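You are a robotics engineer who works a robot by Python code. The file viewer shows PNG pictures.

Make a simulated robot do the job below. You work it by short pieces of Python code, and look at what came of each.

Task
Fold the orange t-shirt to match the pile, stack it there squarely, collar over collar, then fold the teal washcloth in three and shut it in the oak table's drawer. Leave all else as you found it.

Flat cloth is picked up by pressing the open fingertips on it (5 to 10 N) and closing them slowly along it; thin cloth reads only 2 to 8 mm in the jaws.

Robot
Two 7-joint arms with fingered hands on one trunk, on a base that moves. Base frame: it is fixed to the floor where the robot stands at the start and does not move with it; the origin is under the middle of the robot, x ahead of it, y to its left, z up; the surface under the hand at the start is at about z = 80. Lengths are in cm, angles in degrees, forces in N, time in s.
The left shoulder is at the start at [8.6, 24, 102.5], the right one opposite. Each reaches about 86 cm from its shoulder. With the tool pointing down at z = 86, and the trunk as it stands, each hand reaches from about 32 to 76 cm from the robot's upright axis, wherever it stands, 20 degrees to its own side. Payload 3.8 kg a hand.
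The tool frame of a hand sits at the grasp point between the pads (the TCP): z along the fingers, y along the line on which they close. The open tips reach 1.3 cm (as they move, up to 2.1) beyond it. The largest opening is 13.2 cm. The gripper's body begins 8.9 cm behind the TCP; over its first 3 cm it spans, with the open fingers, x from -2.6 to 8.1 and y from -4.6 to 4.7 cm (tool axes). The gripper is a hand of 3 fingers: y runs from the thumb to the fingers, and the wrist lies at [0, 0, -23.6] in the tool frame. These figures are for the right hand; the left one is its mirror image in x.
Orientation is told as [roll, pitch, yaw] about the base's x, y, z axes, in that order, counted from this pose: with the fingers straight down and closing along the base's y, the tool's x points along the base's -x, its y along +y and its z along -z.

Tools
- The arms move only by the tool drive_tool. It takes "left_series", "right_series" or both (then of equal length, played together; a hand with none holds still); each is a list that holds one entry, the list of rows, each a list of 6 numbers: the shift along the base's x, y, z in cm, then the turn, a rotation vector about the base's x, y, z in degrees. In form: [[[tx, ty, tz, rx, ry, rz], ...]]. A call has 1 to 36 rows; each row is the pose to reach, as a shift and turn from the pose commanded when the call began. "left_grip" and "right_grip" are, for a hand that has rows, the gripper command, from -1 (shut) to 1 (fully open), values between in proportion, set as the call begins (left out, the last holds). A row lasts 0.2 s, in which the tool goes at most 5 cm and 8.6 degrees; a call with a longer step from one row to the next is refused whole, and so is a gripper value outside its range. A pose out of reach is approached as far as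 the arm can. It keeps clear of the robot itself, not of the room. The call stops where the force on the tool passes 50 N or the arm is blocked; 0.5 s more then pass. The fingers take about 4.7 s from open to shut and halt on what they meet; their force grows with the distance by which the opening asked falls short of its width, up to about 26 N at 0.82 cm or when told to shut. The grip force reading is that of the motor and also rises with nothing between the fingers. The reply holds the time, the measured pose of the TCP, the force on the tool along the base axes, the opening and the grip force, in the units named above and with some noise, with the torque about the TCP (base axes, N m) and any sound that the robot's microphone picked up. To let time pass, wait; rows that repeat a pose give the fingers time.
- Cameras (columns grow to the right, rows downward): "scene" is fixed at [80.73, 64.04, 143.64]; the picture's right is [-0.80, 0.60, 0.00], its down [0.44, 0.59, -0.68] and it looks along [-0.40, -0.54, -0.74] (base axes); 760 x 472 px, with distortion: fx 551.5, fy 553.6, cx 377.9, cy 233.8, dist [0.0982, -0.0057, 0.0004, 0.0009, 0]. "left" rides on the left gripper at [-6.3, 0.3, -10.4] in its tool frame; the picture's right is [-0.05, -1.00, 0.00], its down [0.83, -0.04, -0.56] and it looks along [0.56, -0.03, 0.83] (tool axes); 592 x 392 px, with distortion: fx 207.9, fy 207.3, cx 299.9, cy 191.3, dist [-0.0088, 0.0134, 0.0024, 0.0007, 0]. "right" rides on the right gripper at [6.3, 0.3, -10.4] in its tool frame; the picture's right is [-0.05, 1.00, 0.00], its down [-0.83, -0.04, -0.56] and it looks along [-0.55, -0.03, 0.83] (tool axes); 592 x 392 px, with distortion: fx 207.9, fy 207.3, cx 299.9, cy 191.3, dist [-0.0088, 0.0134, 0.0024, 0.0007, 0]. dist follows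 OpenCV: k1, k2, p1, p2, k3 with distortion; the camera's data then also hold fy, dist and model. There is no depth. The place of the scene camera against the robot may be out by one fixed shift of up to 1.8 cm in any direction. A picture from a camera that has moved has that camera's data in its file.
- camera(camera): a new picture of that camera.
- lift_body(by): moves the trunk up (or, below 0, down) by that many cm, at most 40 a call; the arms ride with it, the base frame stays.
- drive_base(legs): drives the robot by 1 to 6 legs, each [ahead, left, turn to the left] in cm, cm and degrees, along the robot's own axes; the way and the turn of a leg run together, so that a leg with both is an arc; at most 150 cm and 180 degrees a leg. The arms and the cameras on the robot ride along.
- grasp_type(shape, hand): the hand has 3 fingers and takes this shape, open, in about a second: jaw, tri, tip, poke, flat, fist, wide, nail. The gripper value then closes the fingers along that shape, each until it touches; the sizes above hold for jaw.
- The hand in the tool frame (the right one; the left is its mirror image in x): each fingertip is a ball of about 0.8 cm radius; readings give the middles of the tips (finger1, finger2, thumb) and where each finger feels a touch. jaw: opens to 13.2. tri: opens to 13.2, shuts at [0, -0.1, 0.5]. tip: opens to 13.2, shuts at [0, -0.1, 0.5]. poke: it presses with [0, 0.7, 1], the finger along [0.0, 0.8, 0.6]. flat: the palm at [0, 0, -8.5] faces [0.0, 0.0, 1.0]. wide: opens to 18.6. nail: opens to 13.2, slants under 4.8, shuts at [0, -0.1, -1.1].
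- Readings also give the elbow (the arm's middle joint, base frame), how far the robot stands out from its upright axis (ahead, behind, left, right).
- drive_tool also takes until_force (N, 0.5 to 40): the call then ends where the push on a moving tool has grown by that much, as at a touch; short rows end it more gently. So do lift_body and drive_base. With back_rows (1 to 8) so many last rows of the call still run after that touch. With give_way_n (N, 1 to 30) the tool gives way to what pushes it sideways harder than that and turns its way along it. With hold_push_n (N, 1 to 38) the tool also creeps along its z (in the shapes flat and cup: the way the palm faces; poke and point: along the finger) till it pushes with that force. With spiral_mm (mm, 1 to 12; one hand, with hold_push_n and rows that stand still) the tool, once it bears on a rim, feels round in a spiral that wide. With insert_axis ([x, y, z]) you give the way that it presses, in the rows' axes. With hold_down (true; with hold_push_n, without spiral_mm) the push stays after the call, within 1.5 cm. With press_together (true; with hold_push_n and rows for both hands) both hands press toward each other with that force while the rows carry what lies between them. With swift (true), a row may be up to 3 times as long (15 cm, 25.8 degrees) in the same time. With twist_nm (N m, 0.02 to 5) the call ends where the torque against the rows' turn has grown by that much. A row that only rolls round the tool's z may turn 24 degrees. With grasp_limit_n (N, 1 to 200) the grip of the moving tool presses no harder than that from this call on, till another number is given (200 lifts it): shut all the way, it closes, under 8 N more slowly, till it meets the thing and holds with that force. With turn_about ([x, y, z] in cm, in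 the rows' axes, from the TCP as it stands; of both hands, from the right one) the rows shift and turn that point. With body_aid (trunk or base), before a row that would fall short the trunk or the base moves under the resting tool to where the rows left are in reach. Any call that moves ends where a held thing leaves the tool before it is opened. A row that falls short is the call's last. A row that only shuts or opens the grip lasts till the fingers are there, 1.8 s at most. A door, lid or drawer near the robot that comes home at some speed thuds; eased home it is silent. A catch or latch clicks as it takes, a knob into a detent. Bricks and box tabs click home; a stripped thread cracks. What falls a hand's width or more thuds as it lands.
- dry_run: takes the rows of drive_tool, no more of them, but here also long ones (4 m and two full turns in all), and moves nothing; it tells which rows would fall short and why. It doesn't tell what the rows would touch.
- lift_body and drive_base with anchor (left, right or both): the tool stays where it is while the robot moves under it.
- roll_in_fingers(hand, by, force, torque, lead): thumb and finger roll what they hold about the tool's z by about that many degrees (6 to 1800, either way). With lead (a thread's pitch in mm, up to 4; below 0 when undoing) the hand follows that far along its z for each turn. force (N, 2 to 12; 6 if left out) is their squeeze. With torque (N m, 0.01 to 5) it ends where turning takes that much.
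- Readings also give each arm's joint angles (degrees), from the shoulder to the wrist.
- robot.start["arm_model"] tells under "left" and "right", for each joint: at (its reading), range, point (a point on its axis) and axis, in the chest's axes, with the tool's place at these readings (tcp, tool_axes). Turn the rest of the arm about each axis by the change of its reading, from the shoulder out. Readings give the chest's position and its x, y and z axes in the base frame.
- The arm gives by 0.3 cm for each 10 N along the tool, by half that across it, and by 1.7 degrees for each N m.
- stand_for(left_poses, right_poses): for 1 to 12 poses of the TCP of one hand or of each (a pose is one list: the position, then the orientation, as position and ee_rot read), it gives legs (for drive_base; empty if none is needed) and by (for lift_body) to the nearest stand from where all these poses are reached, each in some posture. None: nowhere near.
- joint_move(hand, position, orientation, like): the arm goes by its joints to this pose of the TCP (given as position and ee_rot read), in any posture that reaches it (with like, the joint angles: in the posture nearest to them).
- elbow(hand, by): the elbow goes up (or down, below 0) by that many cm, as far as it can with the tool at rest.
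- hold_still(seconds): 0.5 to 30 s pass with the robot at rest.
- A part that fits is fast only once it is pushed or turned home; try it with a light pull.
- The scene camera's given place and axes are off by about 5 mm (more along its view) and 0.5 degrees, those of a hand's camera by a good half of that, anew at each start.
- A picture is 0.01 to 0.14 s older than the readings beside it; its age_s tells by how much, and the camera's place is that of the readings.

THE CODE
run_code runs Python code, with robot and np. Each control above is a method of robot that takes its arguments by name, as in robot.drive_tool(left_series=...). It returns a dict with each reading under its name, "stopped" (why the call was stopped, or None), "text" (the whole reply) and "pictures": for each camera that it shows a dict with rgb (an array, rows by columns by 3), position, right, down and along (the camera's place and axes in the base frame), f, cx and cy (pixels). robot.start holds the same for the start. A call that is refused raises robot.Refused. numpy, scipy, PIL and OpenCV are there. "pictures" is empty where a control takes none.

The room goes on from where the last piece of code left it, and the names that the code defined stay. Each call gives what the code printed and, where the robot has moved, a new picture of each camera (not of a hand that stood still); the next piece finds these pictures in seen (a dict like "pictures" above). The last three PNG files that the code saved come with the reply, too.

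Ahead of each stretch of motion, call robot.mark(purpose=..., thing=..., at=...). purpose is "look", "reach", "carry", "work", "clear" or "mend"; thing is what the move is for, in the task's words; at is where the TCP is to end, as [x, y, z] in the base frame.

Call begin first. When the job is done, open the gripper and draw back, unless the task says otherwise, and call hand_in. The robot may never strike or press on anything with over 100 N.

Request:
begin()

```text
The code runs in /workdir/runs/start0.
time: 0.0
left_position: [38.55, 41.78, 97.58]
left_ee_rot: [0.5, 0.2, -0.1]
left_contact_force: [0.0, 0.0, 0.0]
left_torque: [0.0, 0.0, 0.0]
left_opening: 13.19
left_finger_force: 0.1
left_shape: jaw
left_fingertips: [[-1.22, 7.38, 0.49], [1.21, 7.43, 0.5], [0.0, -7.52, 0.45]]
left_joint angles: [57.4, 130.1, -19.8, 112.2, -54.0, 86.6, -68.7]
left_elbow: [9.99, 50.19, 121.49]
right_position: [47.89, -1.14, 94.32]
right_ee_rot: [0.3, -0.1, -0.5]
right_contact_force: [0.0, 0.0, 0.0]
right_torque: [0.0, 0.0, 0.0]
right_opening: 13.19
right_finger_force: 0.1
right_shape: jaw
right_fingertips: [[1.25, 7.37, 0.45], [-1.21, 7.46, 0.51], [0.01, -7.47, 0.43]]
right_joint angles: [130.2, 45.6, -71.5, 95.4, 105.5, -97.4, -9.1]
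right_elbow: [40.11, -29.7, 113.2]
trunk travel left (down, up): [-33.6, 14.5]
robot x, y, heading: [-0.11, -0.08, 0.1]
stands out: [52.0, 28.0, 58.0, 36.0]
chest position: [4.92, 0.0, 103.6]
chest axes: [[0.8649, 0.0, -0.5019], [0.0, 1.0, 0.0], [0.5019, 0.0, 0.8649]]
at 0 s; pictures: scene, right, left
```

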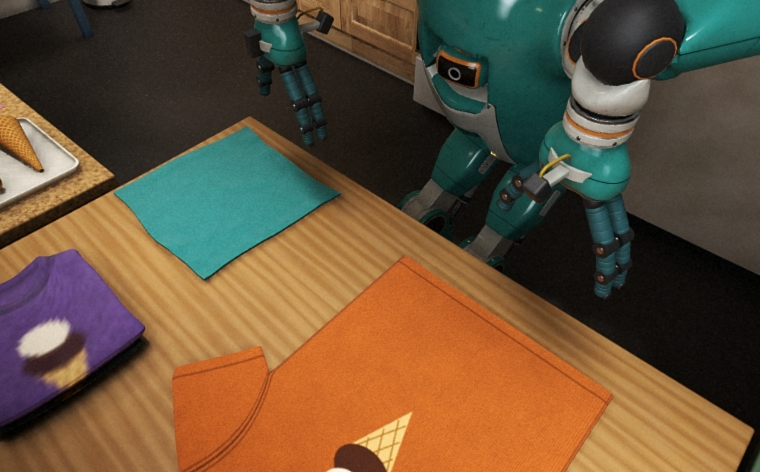

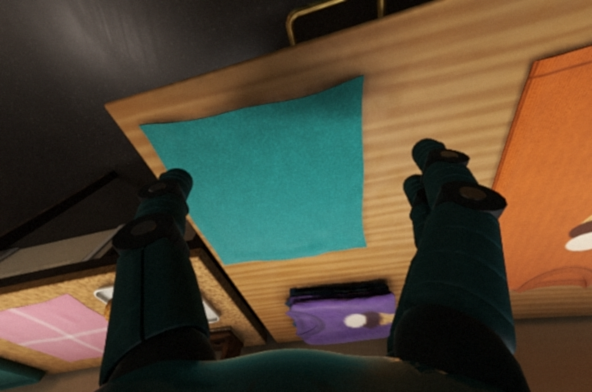

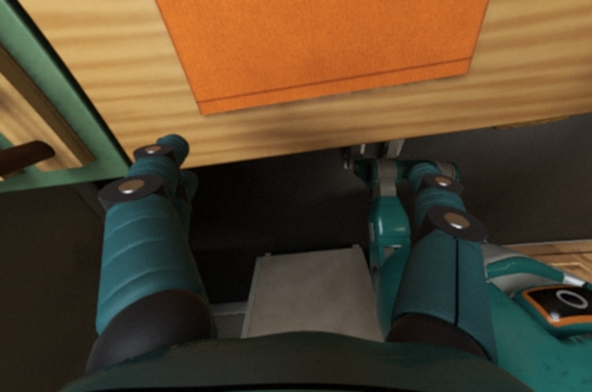

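```python
import cv2, os
from PIL import Image
S=robot.start
print(S.keys())
for k,p in S['pictures'].items():
    print(k,{a:b for a,b in p.items() if a!='rgb'})
print(S['arm_model'])
print(os.getcwd(), os.listdir('.'))
for k,p in S['pictures'].items():
    Image.fromarray(p['rgb']).resize((p['rgb'].shape[1]*2,p['rgb'].shape[0]*2),Image.LANCZOS).save(f'{k}0.png')
```

```text
dict_keys(['stopped', 'text', 'time', 'left_position', 'left_ee_rot', 'left_contact_force', 'left_torque', 'left_opening', 'left_finger_force', 'left_shape', 'left_fingertips', 'left_joint angles', 'left_elbow', 'right_position', 'right_ee_rot', 'right_contact_force', 'right_torque', 'right_opening', 'right_finger_force', 'right_shape', 'right_fingertips', 'right_joint angles', 'right_elbow', 'trunk travel left (down, up)', 'robot x, y, heading', 'stands out', 'chest position', 'chest axes', 'pictures', 'arm_model'])
scene {'position': array([ 80.73,  64.04, 143.64]), 'right': array([-0.8008,  0.5989,  0.    ]), 'down': array([ 0.4419,  0.5908, -0.675 ]), 'along': array([-0.4043, -0.5406, -0.7378]), 'f': 551.5, 'cx': 377.9, 'cy': 233.8, 'fy': 553.6, 'dist': array([ 0.0982, -0.0057,  0.0004,  0.0009,  0.    ]), 'model': 'radial', 'age_s': 0.059}
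right {'position': array([ 41.63,  -0.84, 104.74]), 'right': array([0.0603, 0.9982, 0.0045]), 'down': array([ 0.8292, -0.0526,  0.5565]), 'along': array([ 0.5557, -0.0298, -0.8308]), 'f': 207.9, 'cx': 299.9, 'cy': 191.3, 'fy': 207.3, 'dist': array([-0.0088,  0.0134,  0.0024,  0.0007,  0.    ]), 'model': 'radial', 'age_s': 0.019}
left {'position': array([ 44.82,  42.1 , 108.01]), 'right': array([ 0.051 , -0.9987, -0.0089]), 'down': array([-0.8282, -0.0473,  0.5586]), 'along': array([-0.5582, -0.0211, -0.8294]), 'f': 207.9, 'cx': 299.9, 'cy': 191.3, 'fy': 207.3, 'dist': array([-0.0088,  0.0134,  0.0024,  0.0007,  0.    ]), 'model': 'radial', 'age_s': 0.028}
{'left': {'at': [57.36, 130.07, -19.84, 112.21, -53.99, 86.6, -68.73], 'range': [[-66.0, 170.0], [-23.0, 147.0], [-147.0, 147.0], [2.0, 144.0], [-164.0, 164.0], [-115.0, 115.0], [-172.0, 172.0]], 'point': [[2.0, 17.39, 0.0], [3.72, 24.01, 0.9], [0.55, 31.93, 5.47], [-4.56, 50.22, 18.01], [3.38, 48.94, 23.91], [20.32, 41.59, 32.19], [23.06, 41.64, 27.42]], 'axis': [[0.0, -0.9553, -0.2955], [0.5393, -0.2489, 0.8045], [0.3274, -0.8182, -0.4726], [0.5468, 0.572, -0.6114], [-0.8372, 0.3631, -0.409], [0.3118, 0.9313, 0.1885], [-0.4981, -0.0087, 0.8671]], 'slides': [False, False, False, False, False, False, False], 'tcp': [32.09, 41.79, 11.69], 'tool_axes': [[-0.8671, 0.0017, -0.4981], [-0.0029, 1.0, 0.0084], [0.4981, 0.0087, -0.8671]]}, 'right': {'at': [130.16, 45.63, -71.48, 95.42, 105.54, -97.38, -9.09], 'range': [[-66.0, 170.0], [-23.0, 147.0], [-147.0, 147.0], [2.0, 144.0], [-164.0, 164.0], [-115.0, 115.0], [-172.0, 172.0]], 'point': [[2.0, -17.39, 0.0], [3.56, -23.3, 3.21], [10.06, -26.08, 9.81], [25.64, -29.74, 25.99], [28.38, -21.02, 29.96], [29.92, -1.24, 33.97], [32.69, -1.22, 29.22]], 'axis': [[0.0, -0.9553, 0.2955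], [0.6449, -0.2258, -0.7301], [0.672, -0.2874, 0.6825], [-0.7272, -0.0815, 0.6816], [0.0762, 0.9772, 0.1982], [0.8521, -0.167, 0.4961], [0.5038, 0.0045, -0.8638]], 'slides': [False, False, False, False, False, False, False], 'tcp': [41.83, -1.13, 13.55], 'tool_axes': [[-0.8638, 0.0092, -0.5037], [0.0057, 1.0, 0.0085], [0.5038, 0.0045, -0.8638]]}}
/workdir/runs/start0 ['now.json', '.link', '.new', '.mark', '.shown', 'printed.txt', 'pics']
at 0 s; pictures: scene0.png, right0.png, left0.png
```

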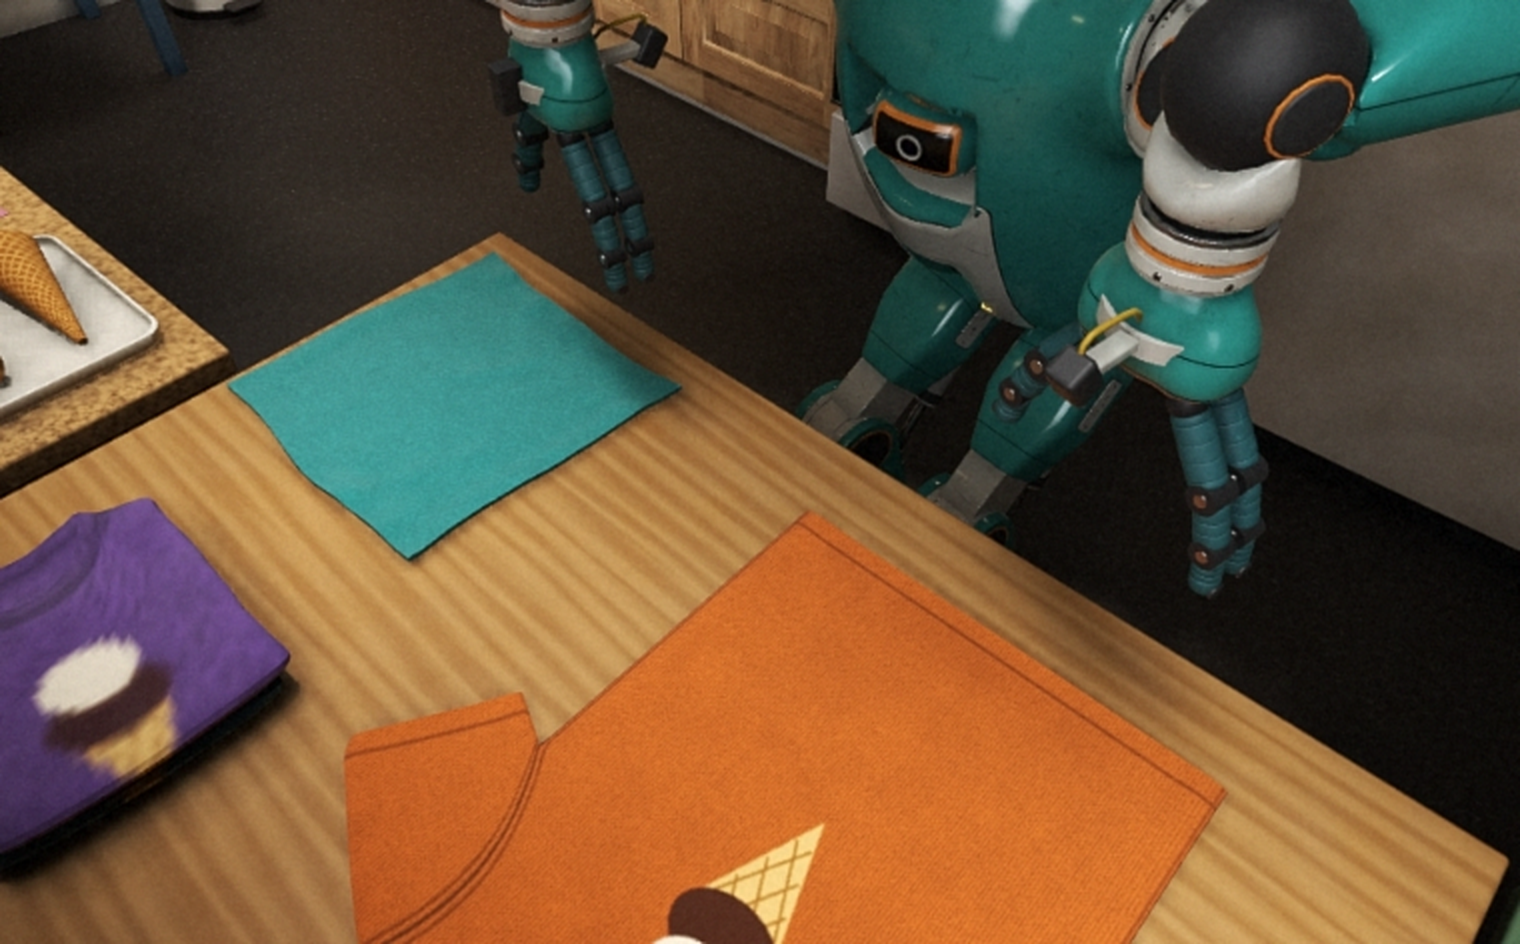

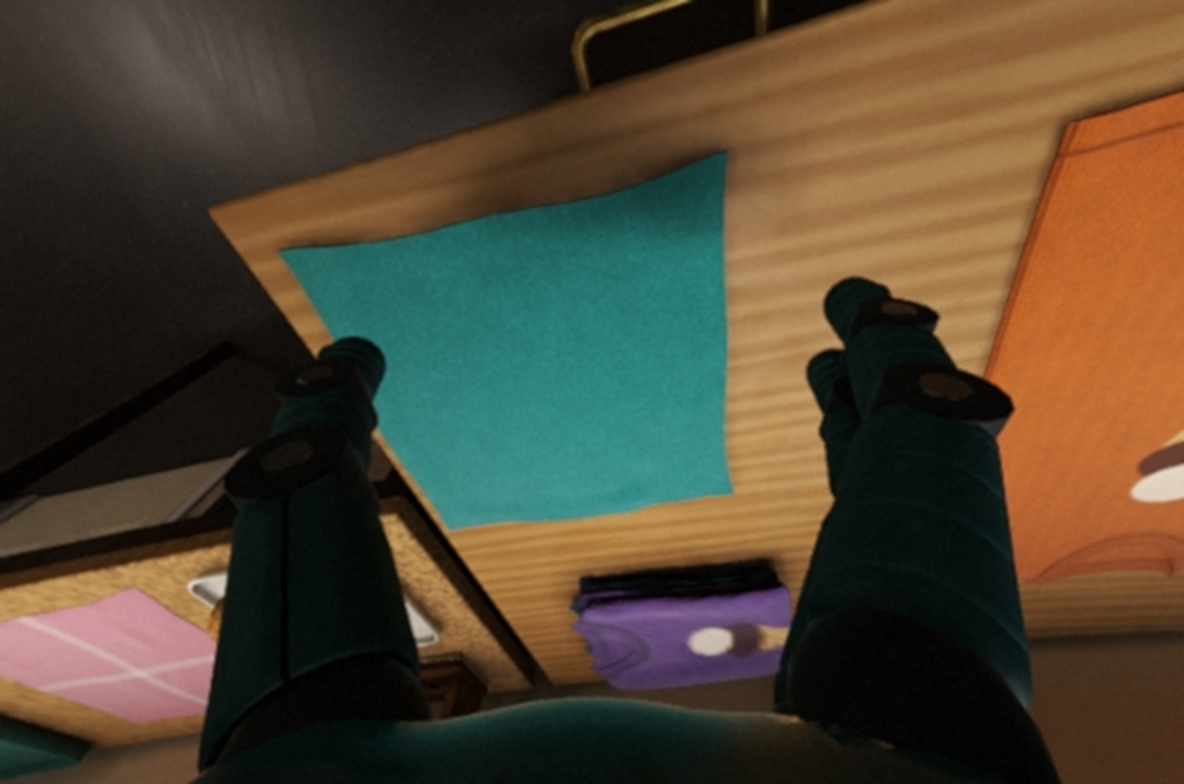

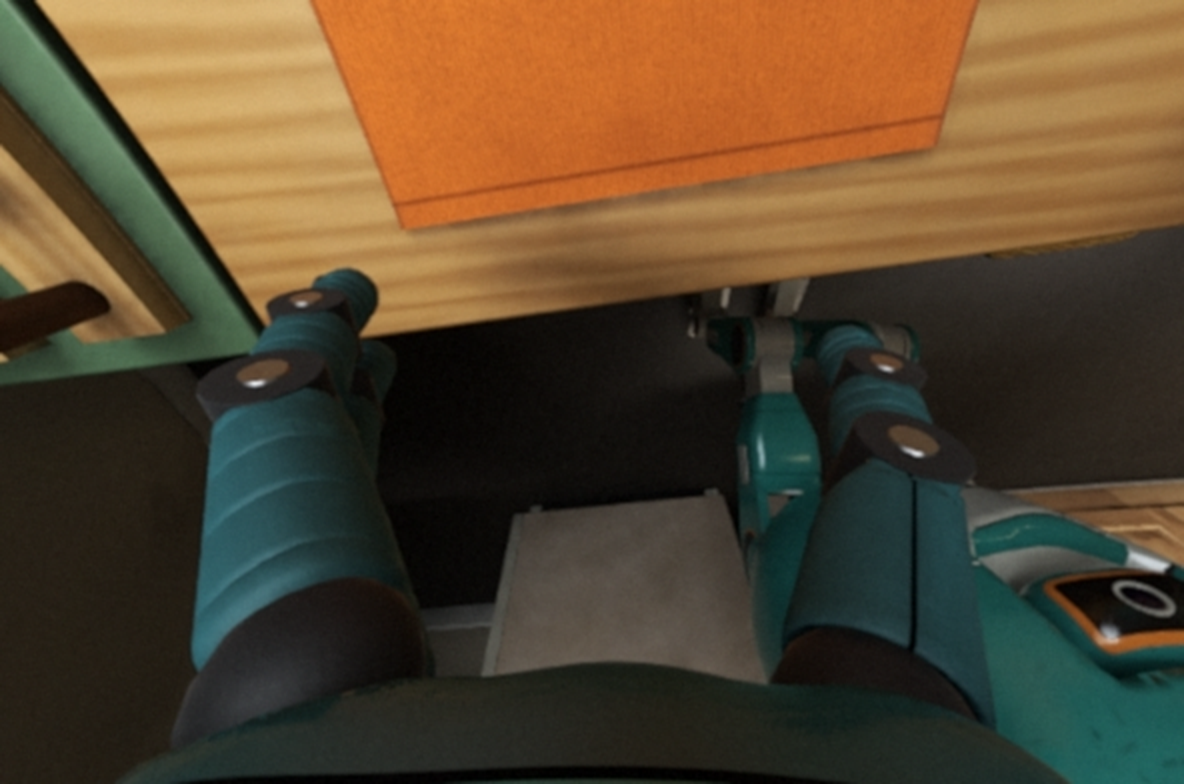

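```python
def Kd(p):
    return np.array([[p['f'],0,p['cx']],[0,p['fy'],p['cy']],[0,0,1.]]), np.array(p['dist'],float)
def ray(p,u,v):
    K,d=Kd(p)
    n=cv2.undistortPoints(np.array([[[u,v]]],float),K,d)[0,0]
    r=n[0]*np.array(p['right'])+n[1]*np.array(p['down'])+np.array(p['along'])
    return r/np.linalg.norm(r)
def onz(p,u,v,z=80):
    r=ray(p,u,v); o=np.array(p['position'])
    return o+r*(z-o[2])/r[2]
def proj(p,P):
    P=np.asarray(P,float); d=P-np.array(p['position'])
    X=d@np.array(p['right']);Y=d@np.array(p['down']);Z=d@np.array(p['along'])
    Zs=np.where(Z>1e-3,Z,1e-3)
    x=X/Zs;y=Y/Zs;k=p['dist'];r2=x*x+y*y
    f=1+k[0]*r2+k[1]*r2*r2+k[4]*r2**3
    xd=x*f+2*k[2]*x*y+k[3]*(r2+2*x*x); yd=y*f+k[2]*(r2+2*y*y)+2*k[3]*x*y
    u=p['f']*xd+p['cx'];v=p['fy']*yd+p['cy']
    bad=(Z<=1e-3)|(r2>4)
    return np.where(bad,-1e4,u),np.where(bad,-1e4,v)
def tri(obs):
    A=np.zeros((3,3));b=np.zeros(3)
    for p,u,v in obs:
        r=ray(p,u,v);M=np.eye(3)-np.outer(r,r);A+=M;b+=M@np.array(p['position'])
    X=np.linalg.solve(A,b)
    return X,[round(float(np.linalg.norm(np.cross(ray(p,u,v),X-p['position']))),2) for p,u,v in obs]
def top(p,name=None,z=80,xr=(25,115),yr=(-40,85),s=10,grid=10,gain=1.0):
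    # up = +x, left=+y
    xs=np.arange(xr[1],xr[0],-1/s);ys=np.arange(yr[1],yr[0],-1/s)
    Y,X=np.meshgrid(ys,xs)
    u,v=proj(p,np.stack([X,Y,np.full_like(X,z)],-1))
    im=cv2.remap(p['rgb'],u.astype(np.float32),v.astype(np.float32),cv2.INTER_CUBIC)
    im=np.clip(im.astype(float)*gain,0,255).astype(np.uint8)
    if grid:
        ov=im.copy()
        for x in range(int(np.ceil(xr[0]/grid)*grid),int(xr[1])+1,grid):
            r=int((xr[1]-x)*s);cv2.line(ov,(0,r),(im.shape[1],r),(255,255,255),1);cv2.putText(im,str(x),(2,r-2),0,0.45,(255,255,0),1);cv2.putText(ov,str(x),(2,r-2),0,0.45,(255,255,0),1)
        for y in range(int(np.ceil(yr[0]/grid)*grid),int(yr[1])+1,grid):
            c=int((yr[1]-y)*s);cv2.line(ov,(c,0),(c,im.shape[0]),(255,255,255),1);cv2.putText(im,str(y),(c+2,12),0,0.45,(255,255,0),1);cv2.putText(ov,str(y),(c+2,12),0,0.45,(255,255,0),1)
        im=cv2.addWeighted(im,0.7,ov,0.3,0)
    if name: Image.fromarray(im).save(name)
    return im
P0=S['pictures']
sc,rc,lc=P0['scene'],P0['right'],P0['left']
print('cloth corner near-left',tri([(sc,681/2,388/2),(rc,727/2,152/2)]))
print('cloth corner near-right',tri([(sc,493/2,252/2),(rc,280/2,250/2)]))
print('cloth far-left',tri([(sc,411/2,559/2),(rc,732/2,492/2)]))
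print('cloth far-right',tri([(sc,229/2,386/2),(rc,449/2,528/2)]))
print('table corner',tri([(sc,500/2,233/2),(rc,209/2,210/2)]))
print('hem right',tri([(sc,808/2,511/2),(rc,1070/2,123/2),(lc,936/2,148/2)]))
print('hem left',tri([(sc,1226/2,793/2),(lc,404/2,229/2)]))
top(sc,'t_scene.png');top(rc,'t_right.png');top(lc,'t_left.png');
```

```text
cloth corner near-left (array([44.53051615,  5.81278297, 79.04868388]), [0.47, 0.47])
cloth corner near-right (array([ 48.17806284, -21.82411662,  77.88968609]), [0.22, 0.22])
cloth far-left (array([70.99224273,  9.25006397, 79.49824327]), [0.04, 0.04])
cloth far-right (array([ 74.9770445 , -17.39018549,  78.82567555]), [0.12, 0.12])
table corner (array([ 45.67507753, -25.61340731,  76.91018463]), [0.13, 0.13])
hem right (array([44.15778572, 22.70222114, 79.47139562]), [0.79, 0.35, 0.6])
hem left (array([37.15496894, 55.54505668, 77.77967851]), [0.39, 0.39])
at 0 s; pictures: t_scene.png, t_right.png, t_left.png
```

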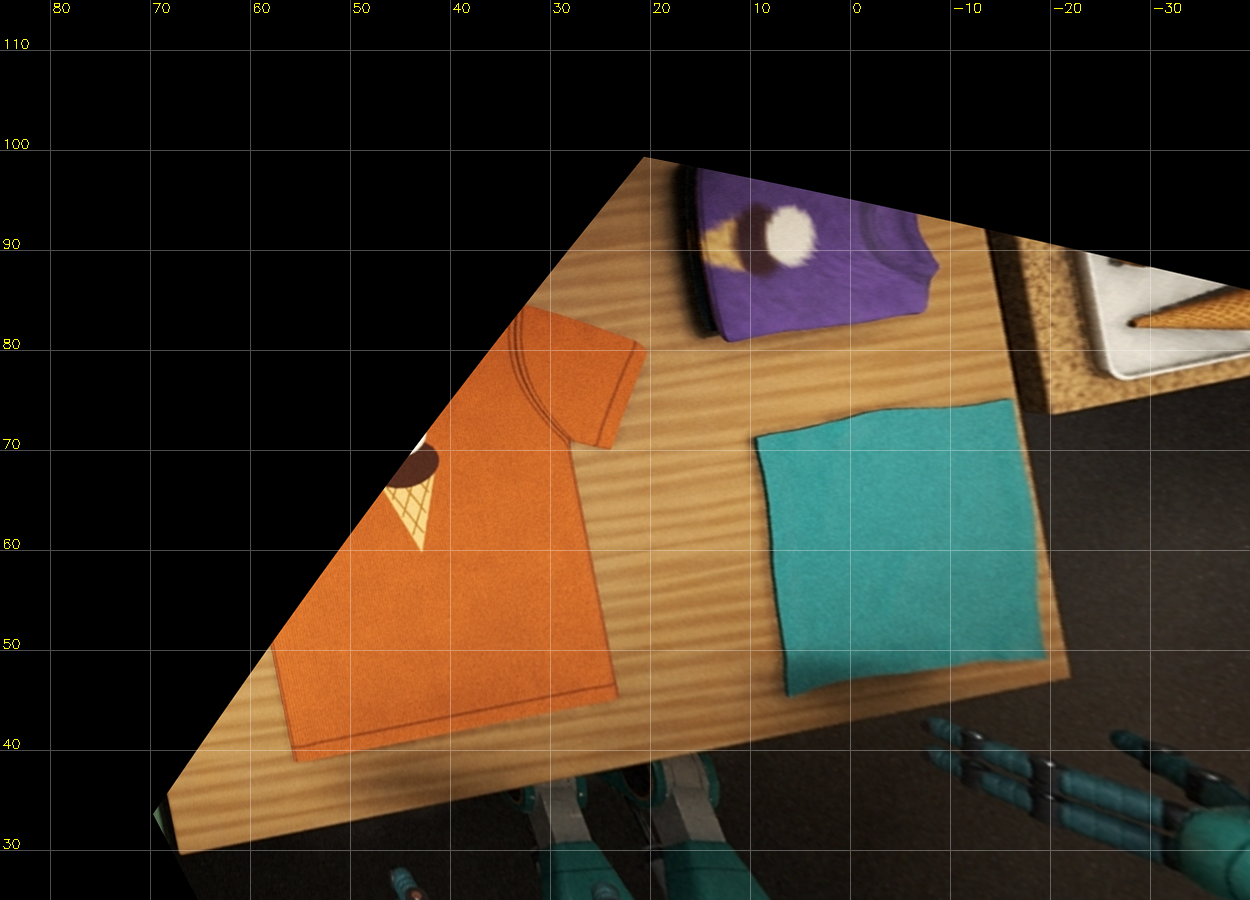

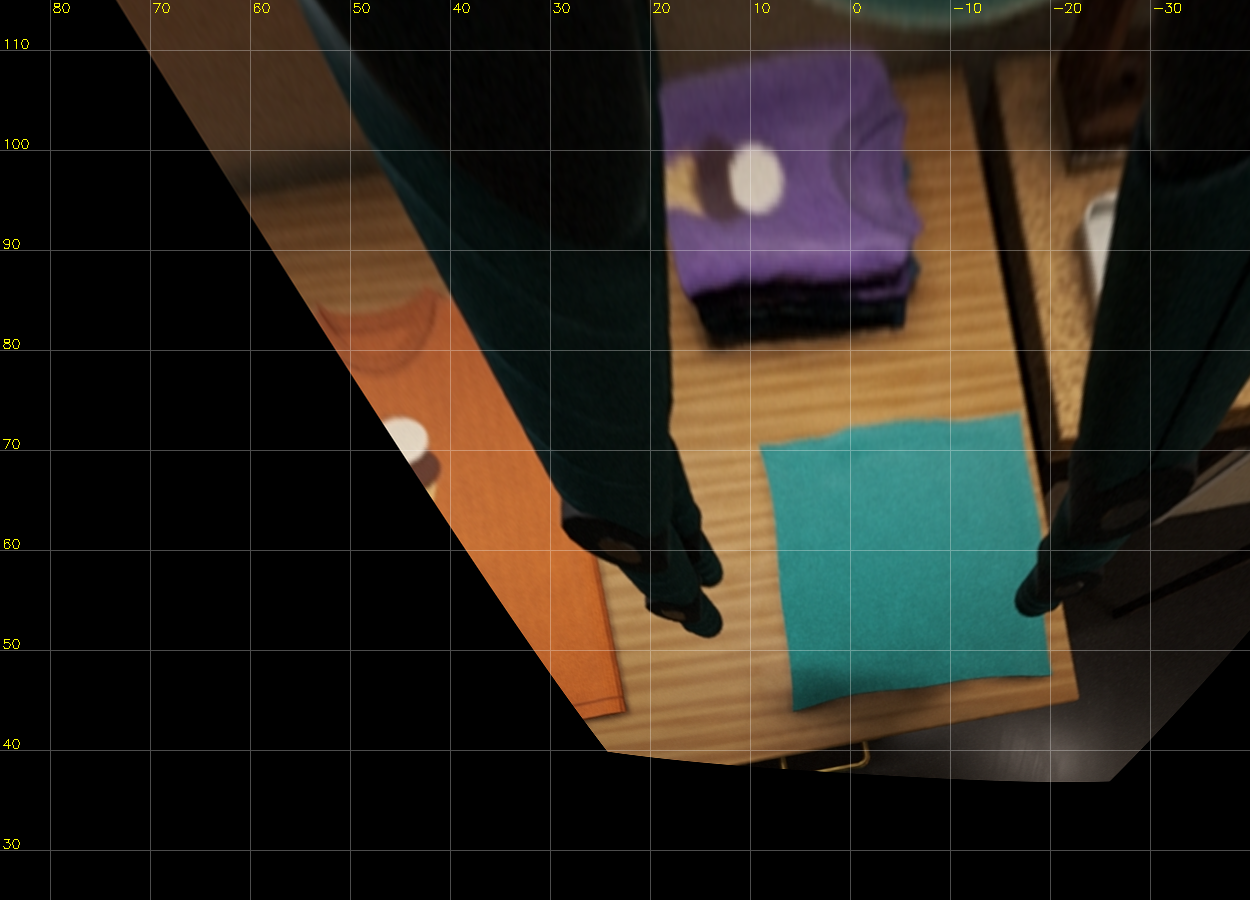

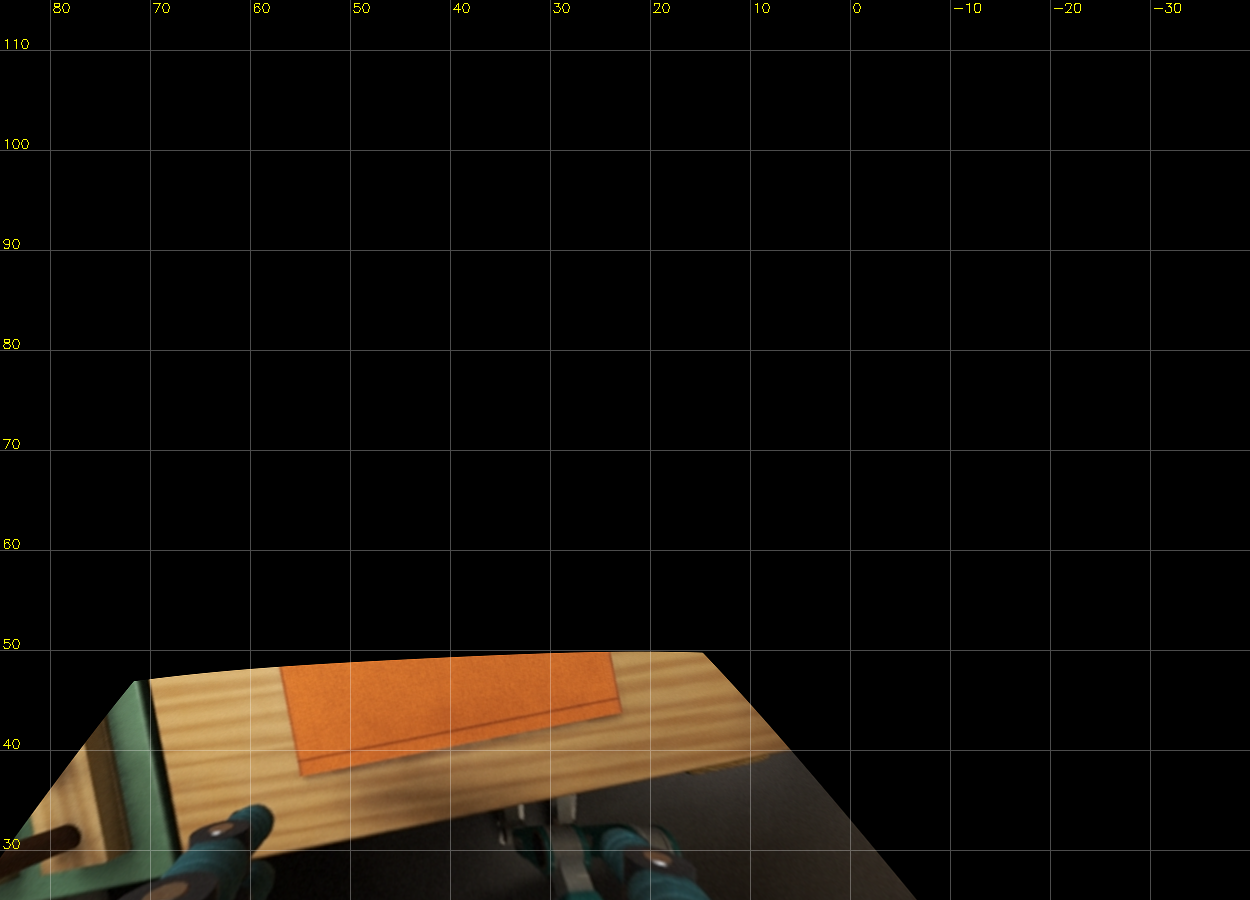

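```python
def shot(cam,n=1):
    ps=[robot.camera(camera=cam)['pictures'][cam] for _ in range(n)]
    p=dict(ps[-1]); p['rgb']=np.mean([q['rgb'].astype(float) for q in ps],0).round().astype(np.uint8)
    return p
def crop(p,box,name,s=5,gamma=1.0):
    u0,v0,u1,v1=box
    im=p['rgb'][v0:v1,u0:u1].astype(float)/255
    im=(im**gamma*255).astype(np.uint8)
    im=cv2.resize(im,None,fx=s,fy=s,interpolation=cv2.INTER_CUBIC)
    Image.fromarray(im).save(name); return im
sc=shot('scene',6); rc=shot('right',6); lc=shot('left',3)
crop(sc,(0,230,180,460),'a.png',5,0.6);crop(rc,(260,260,420,360),'b.png',8,0.6);crop(rc,(470,0,592,330),'c.png',4,0.8);
```

```text
at 0 s; pictures: a.png, b.png, c.png
```

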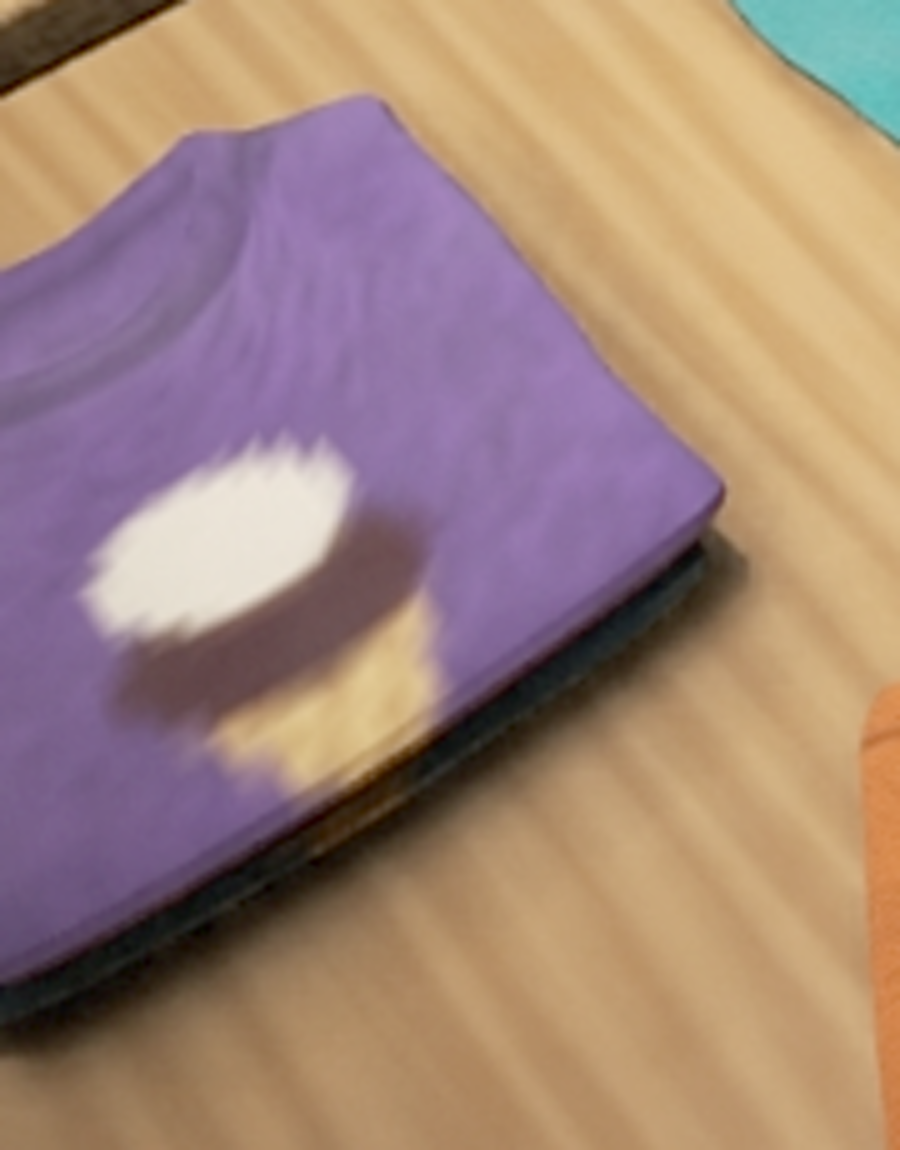

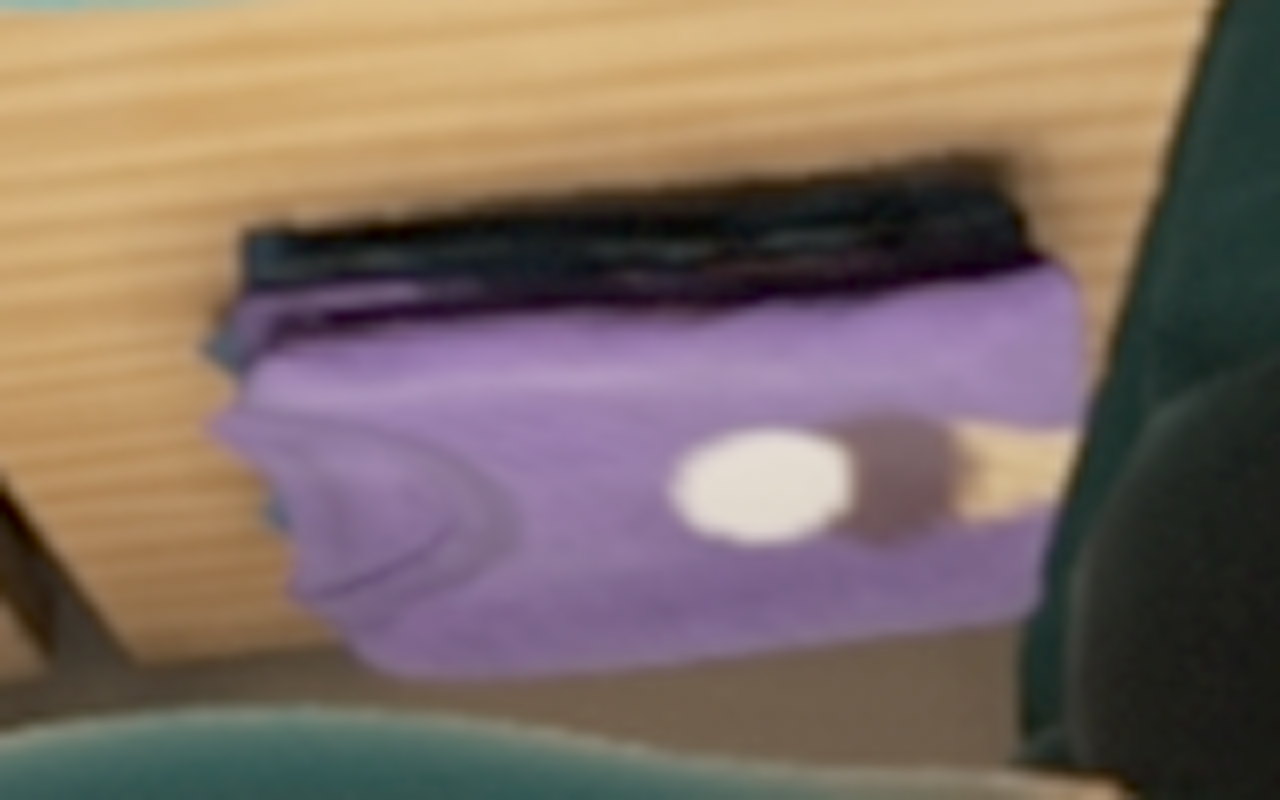

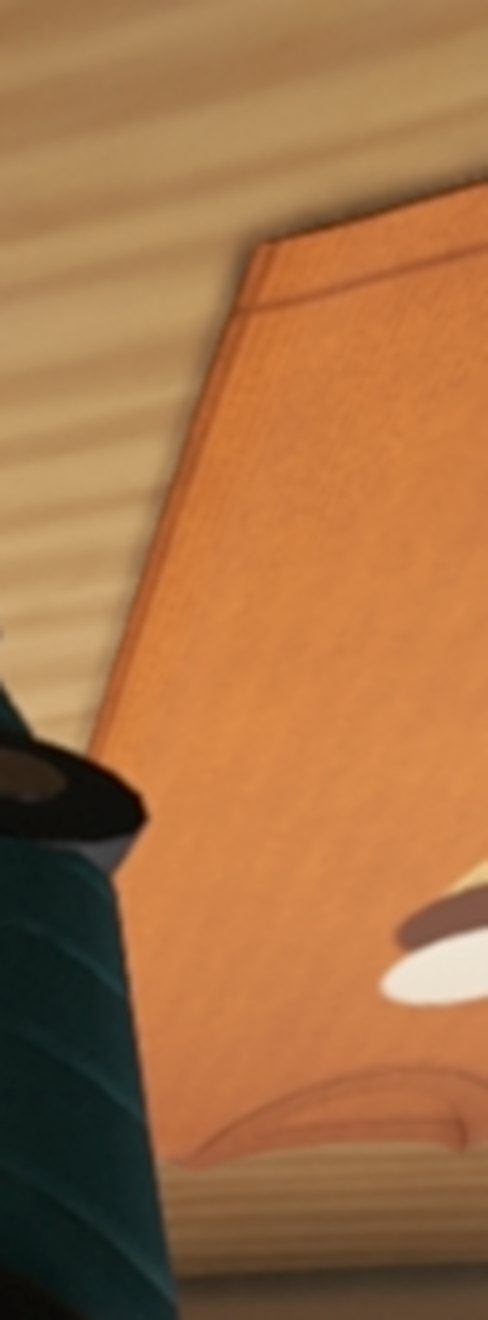

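```python
from scipy.optimize import least_squares
from scipy.spatial.transform import Rotation as Rot
def h(u,v): return (u/2-0.25,v/2-0.25)
obs={ # name: (dz, {cam:(u,v)})
'cNL':(0.4,{'s':h(681,388),'r':h(727,152)}),
'cNR':(0.4,{'s':h(493,252),'r':h(280,250)}),
'cFL':(0.4,{'s':h(411,559),'r':h(732,492)}),
'cFR':(0.4,{'s':h(229,386),'r':h(449,528)}),
'tNR':(0.0,{'s':h(500,233),'r':h(209,210)}),
'hemR':(0.4,{'s':h(808,511),'r':h(1070,123),'l':h(936,148)}),
'hemL':(0.4,{'s':h(1226,793),'l':h(404,229)}),
}
def adj(p,d,w):
    q=dict(p);R=Rot.from_rotvec(np.radians(w)).as_matrix()
    q['position']=np.array(p['position'])+d
    for k in('right','down','along'):q[k]=R@np.array(p[k])
    return q
names=list(obs)
def res(x):
    zt=x[0];cams={'s':adj(sc,x[1:4],x[4:7]),'r':adj(rc,x[7:10],x[10:13]),'l':adj(lc,x[13:16],x[16:19])}
    r=list(x[1:4]/1.0)+list(x[4:7]/0.35)+list(x[7:10]/0.3)+list(x[10:13]/0.3)+list(x[13:16]/0.3)+list(x[16:19]/0.3)+[(zt-80)/1.0]
    for i,n in enumerate(names):
        P=np.array([x[19+2*i],x[20+2*i],zt+obs[n][0]])
        for c,uv in obs[n][1].items():
            u,v=proj(cams[c],P);r+=[(u-uv[0])/0.8,(v-uv[1])/0.8]
    return np.array(r,float)
x0=[80]+[0]*18
for n in names:x0+=list(onz(sc,*obs[n][1]['s'])[:2])
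o=least_squares(res,x0);x=o.x
np.set_printoptions(precision=2,suppress=True,linewidth=150)
print(x[:19],o.cost);print(dict(zip(names,x[19:].reshape(-1,2).round(1).tolist())))
SD,SW=x[1:4].copy(),x[4:7].copy()
scc=adj(sc,SD,SW);rcc=adj(rc,x[7:10],x[10:13])
def a5(u,v):return (u/5-0.4,230+v/5-0.4)
def b8(u,v):return (260+u/8-0.44,260+v/8-0.44)
for n,a,b in [('foldN',(722,487),(1065,270)),('shN',(372,97),(265,352)),('colN',(195,132),(210,425)),('scoop',(220,540),(762,485))]:
    print(n,tri([(scc,*a5(*a)),(rcc,*b8(*b))]))
```

```text
[79.38 -0.96 -0.59  0.03  0.03  0.24 -0.24  0.01 -0.04 -0.13 -0.13  0.32  0.25  0.08  0.1   0.19  0.03 -0.03 -0.09] 5.765764274520212
{'cNL': [43.8, 5.7], 'cNR': [47.5, -20.2], 'cFL': [69.7, 8.9], 'cFR': [73.5, -16.7], 'tNR': [45.2, -23.3], 'hemR': [43.7, 22.5], 'hemL': [37.4, 55.2]}
foldN (array([79.44, 14.13, 83.04]), [0.05, 0.05])
shN (array([82.23, -4.55, 82.86]), [0.02, 0.02])
colN (array([86.38, -6.34, 82.53]), [0.08, 0.08])
scoop (array([89.49,  8.11, 82.9 ]), [0.04, 0.04])
at 0 s; pictures: none, as the robot has not moved
```

```python
TH=np.radians(10.7)
U=np.array([np.cos(TH),np.sin(TH),0]);V=np.array([-np.sin(TH),np.cos(TH),0]);Z=np.array([0,0,1.])
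def W(u,v,z): return u*U+v*V+z*Z
def T(P): P=np.asarray(P,float); return np.array([P@U,P@V,P[2]])
def topT(p,name=None,z=79.8,ur=(35,110),vr=(-35,65),s=12,grid=5,gamma=1.0,pts=()):
    us=np.arange(ur[1],ur[0],-1/s);vs=np.arange(vr[1],vr[0],-1/s)
    Vv,Uu=np.meshgrid(vs,us)
    P=Uu[...,None]*U+Vv[...,None]*V+z*Z
    u,v=proj(p,P)
    im=cv2.remap(p['rgb'],u.astype(np.float32),v.astype(np.float32),cv2.INTER_CUBIC)
    im=(((im/255.)**gamma)*255).astype(np.uint8)
    if grid:
        ov=im.copy()
        for x in range(int(np.ceil(ur[0]/grid)*grid),int(ur[1])+1,grid):
            r=int((ur[1]-x)*s);cv2.line(ov,(0,r),(im.shape[1],r),(255,255,255),1)
            for I in(im,ov):cv2.putText(I,str(x),(2,r-2),0,0.45,(255,255,0),1)
        for y in range(int(np.ceil(vr[0]/grid)*grid),int(vr[1])+1,grid):
            c=int((vr[1]-y)*s);cv2.line(ov,(c,0),(c,im.shape[0]),(255,255,255),1)
            for I in(im,ov):cv2.putText(I,str(y),(c+2,12),0,0.45,(255,255,0),1)
        im=cv2.addWeighted(im,0.78,ov,0.22,0)
    for a,b in pts: cv2.circle(im,(int((vr[1]-b)*s),int((ur[1]-a)*s)),4,(255,0,255),-1)
    if name: Image.fromarray(im).save(name)
    return im
topT(scc,'a.png');topT(rcc,'b.png')
i1=topT(scc,None,z=82.9,ur=(72,108),vr=(-28,6),s=20,gamma=0.7);i2=topT(rcc,None,z=82.9,ur=(72,108),vr=(-28,6),s=20,gamma=0.7)
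Image.fromarray(np.hstack([i1,i2])).save('c.png')
def pose(u,v,z,yaw,roll=0,pitch=0): return list(W(u,v,z))+[roll,pitch,yaw]
for nm,L,R in [('R side fold',[pose(88,20,81,10.7),pose(88,37,98,10.7)],[pose(50,20,81,10.7),pose(50,37,98,10.7)]),
               ('R side fold swapped',[pose(50,20,81,10.7),pose(50,37,98,10.7)],[pose(88,20,81,10.7),pose(88,37,98,10.7)]),
               ('pile',[pose(99,-1,85,-79)],[pose(83,-1,85,-79)]),
               ('pile2',[pose(83,-1,85,-79)],[pose(99,-1,85,-79)])]:
    try: print(nm,robot.stand_for(left_poses=L,right_poses=R)['text'])
    except Exception as e: print(nm,e)
```

```text
R side fold legs: [[22.5, 22.5, 0.0]]
by: 10.0
R side fold swapped legs: [[22.5, 22.5, 0.0], [0.0, 0.0, 60.0]]
by: 10.0
pile legs: None
by: None
pile2 legs: None
by: None
at 0 s; pictures: scene, a.png, b.png, c.png
```

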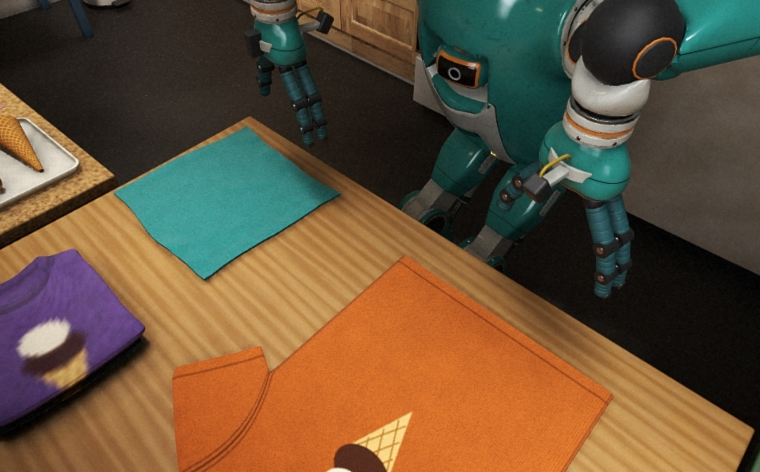

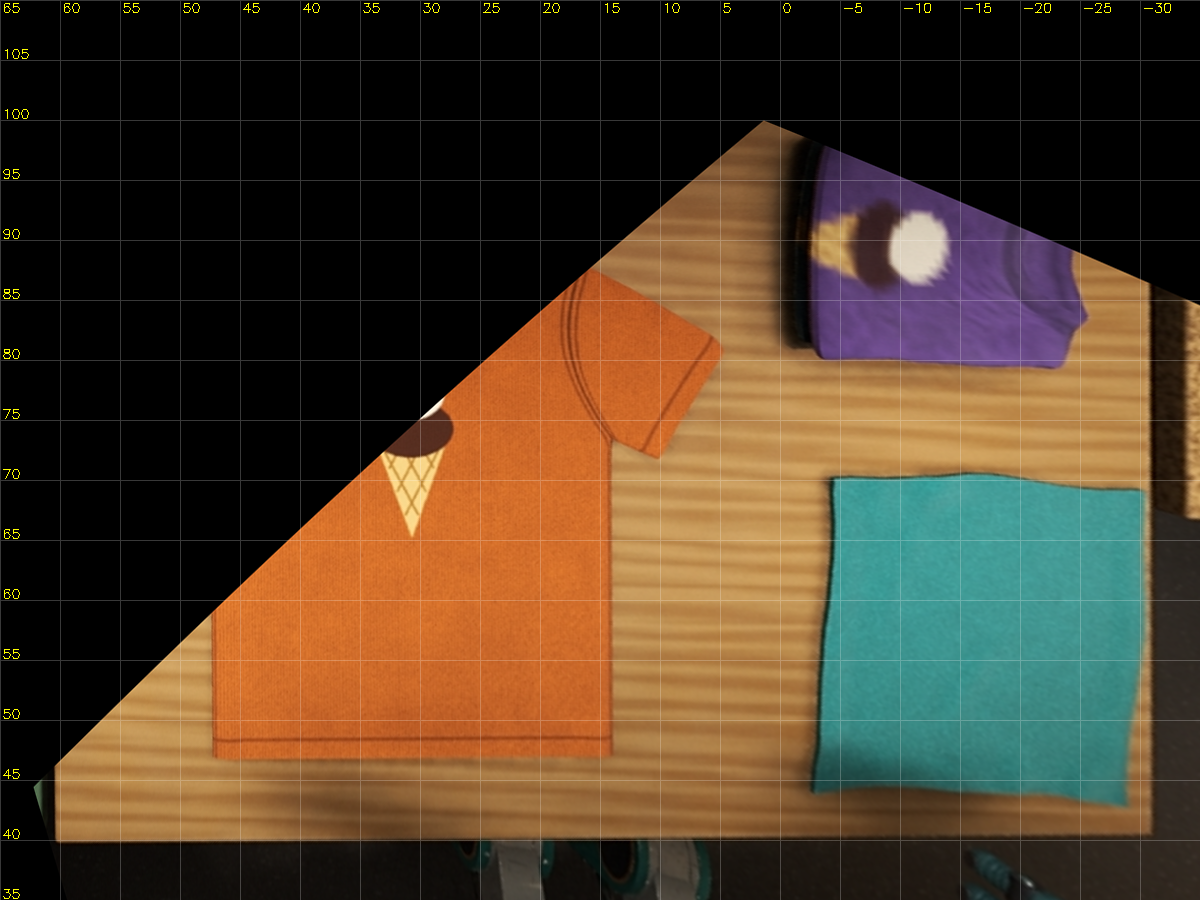

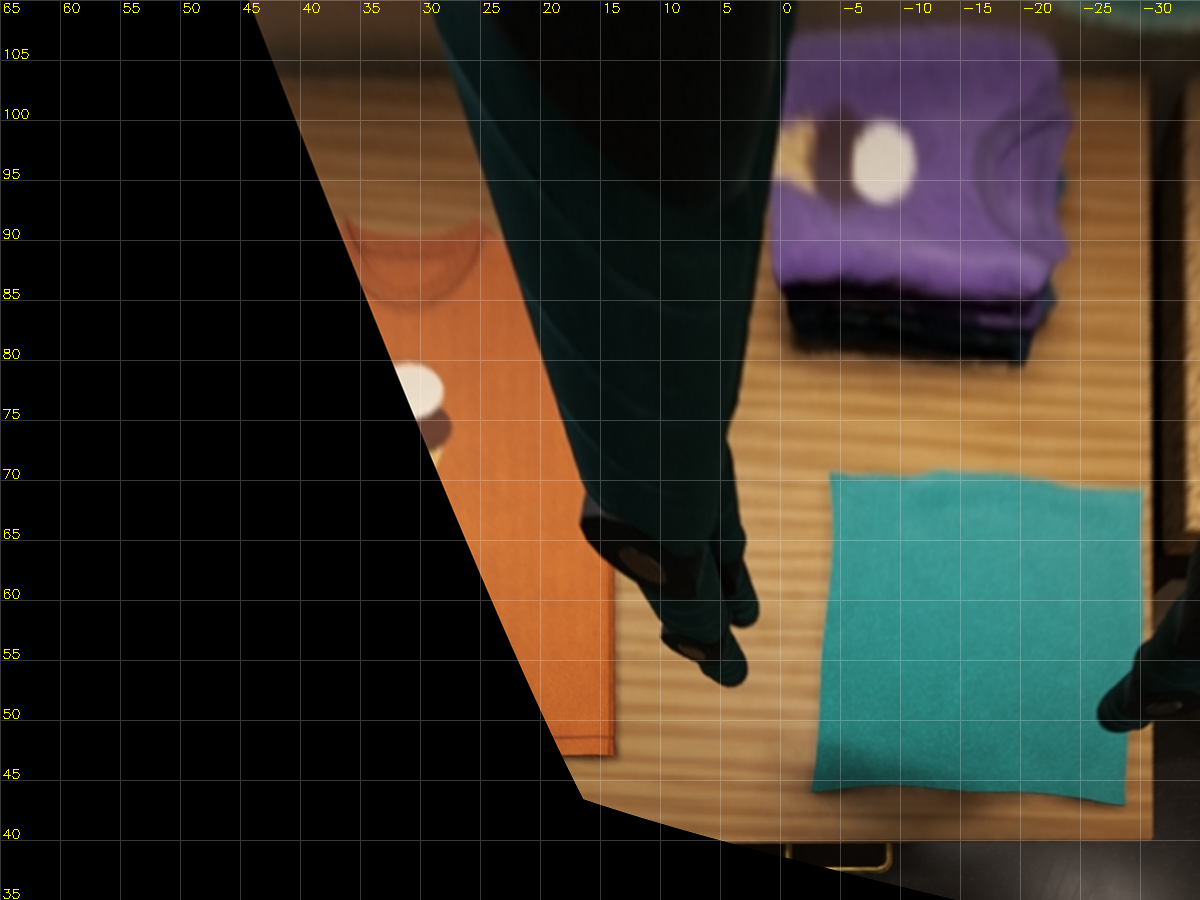

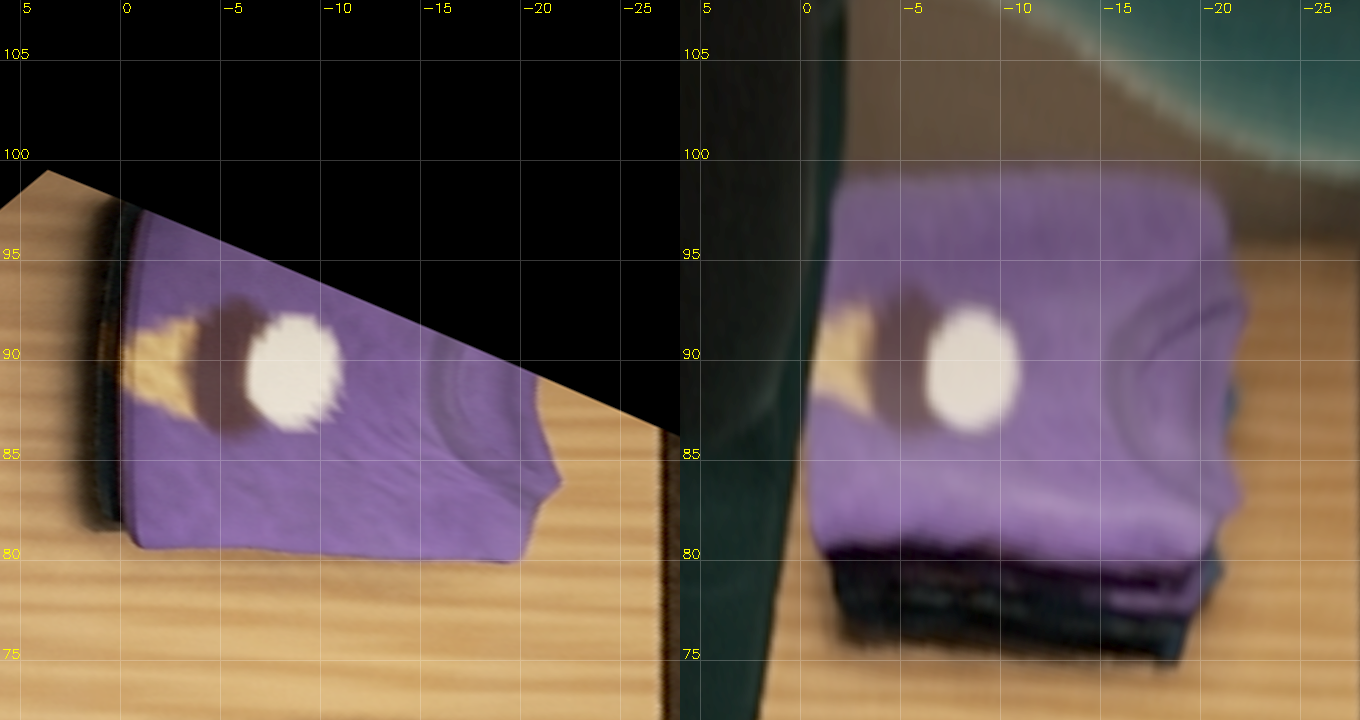

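```python
crop(sc,(380,0,620,300),'a.png',4,0.6);crop(lc,(320,110,592,392),'b.png',4,0.55);
print(tri([(scc,454,73),(lc,571.5,299)]))
```

```text
(array([17.41,  2.84, 91.18]), [0.16, 0.16])
at 0 s; pictures: a.png, b.png
```

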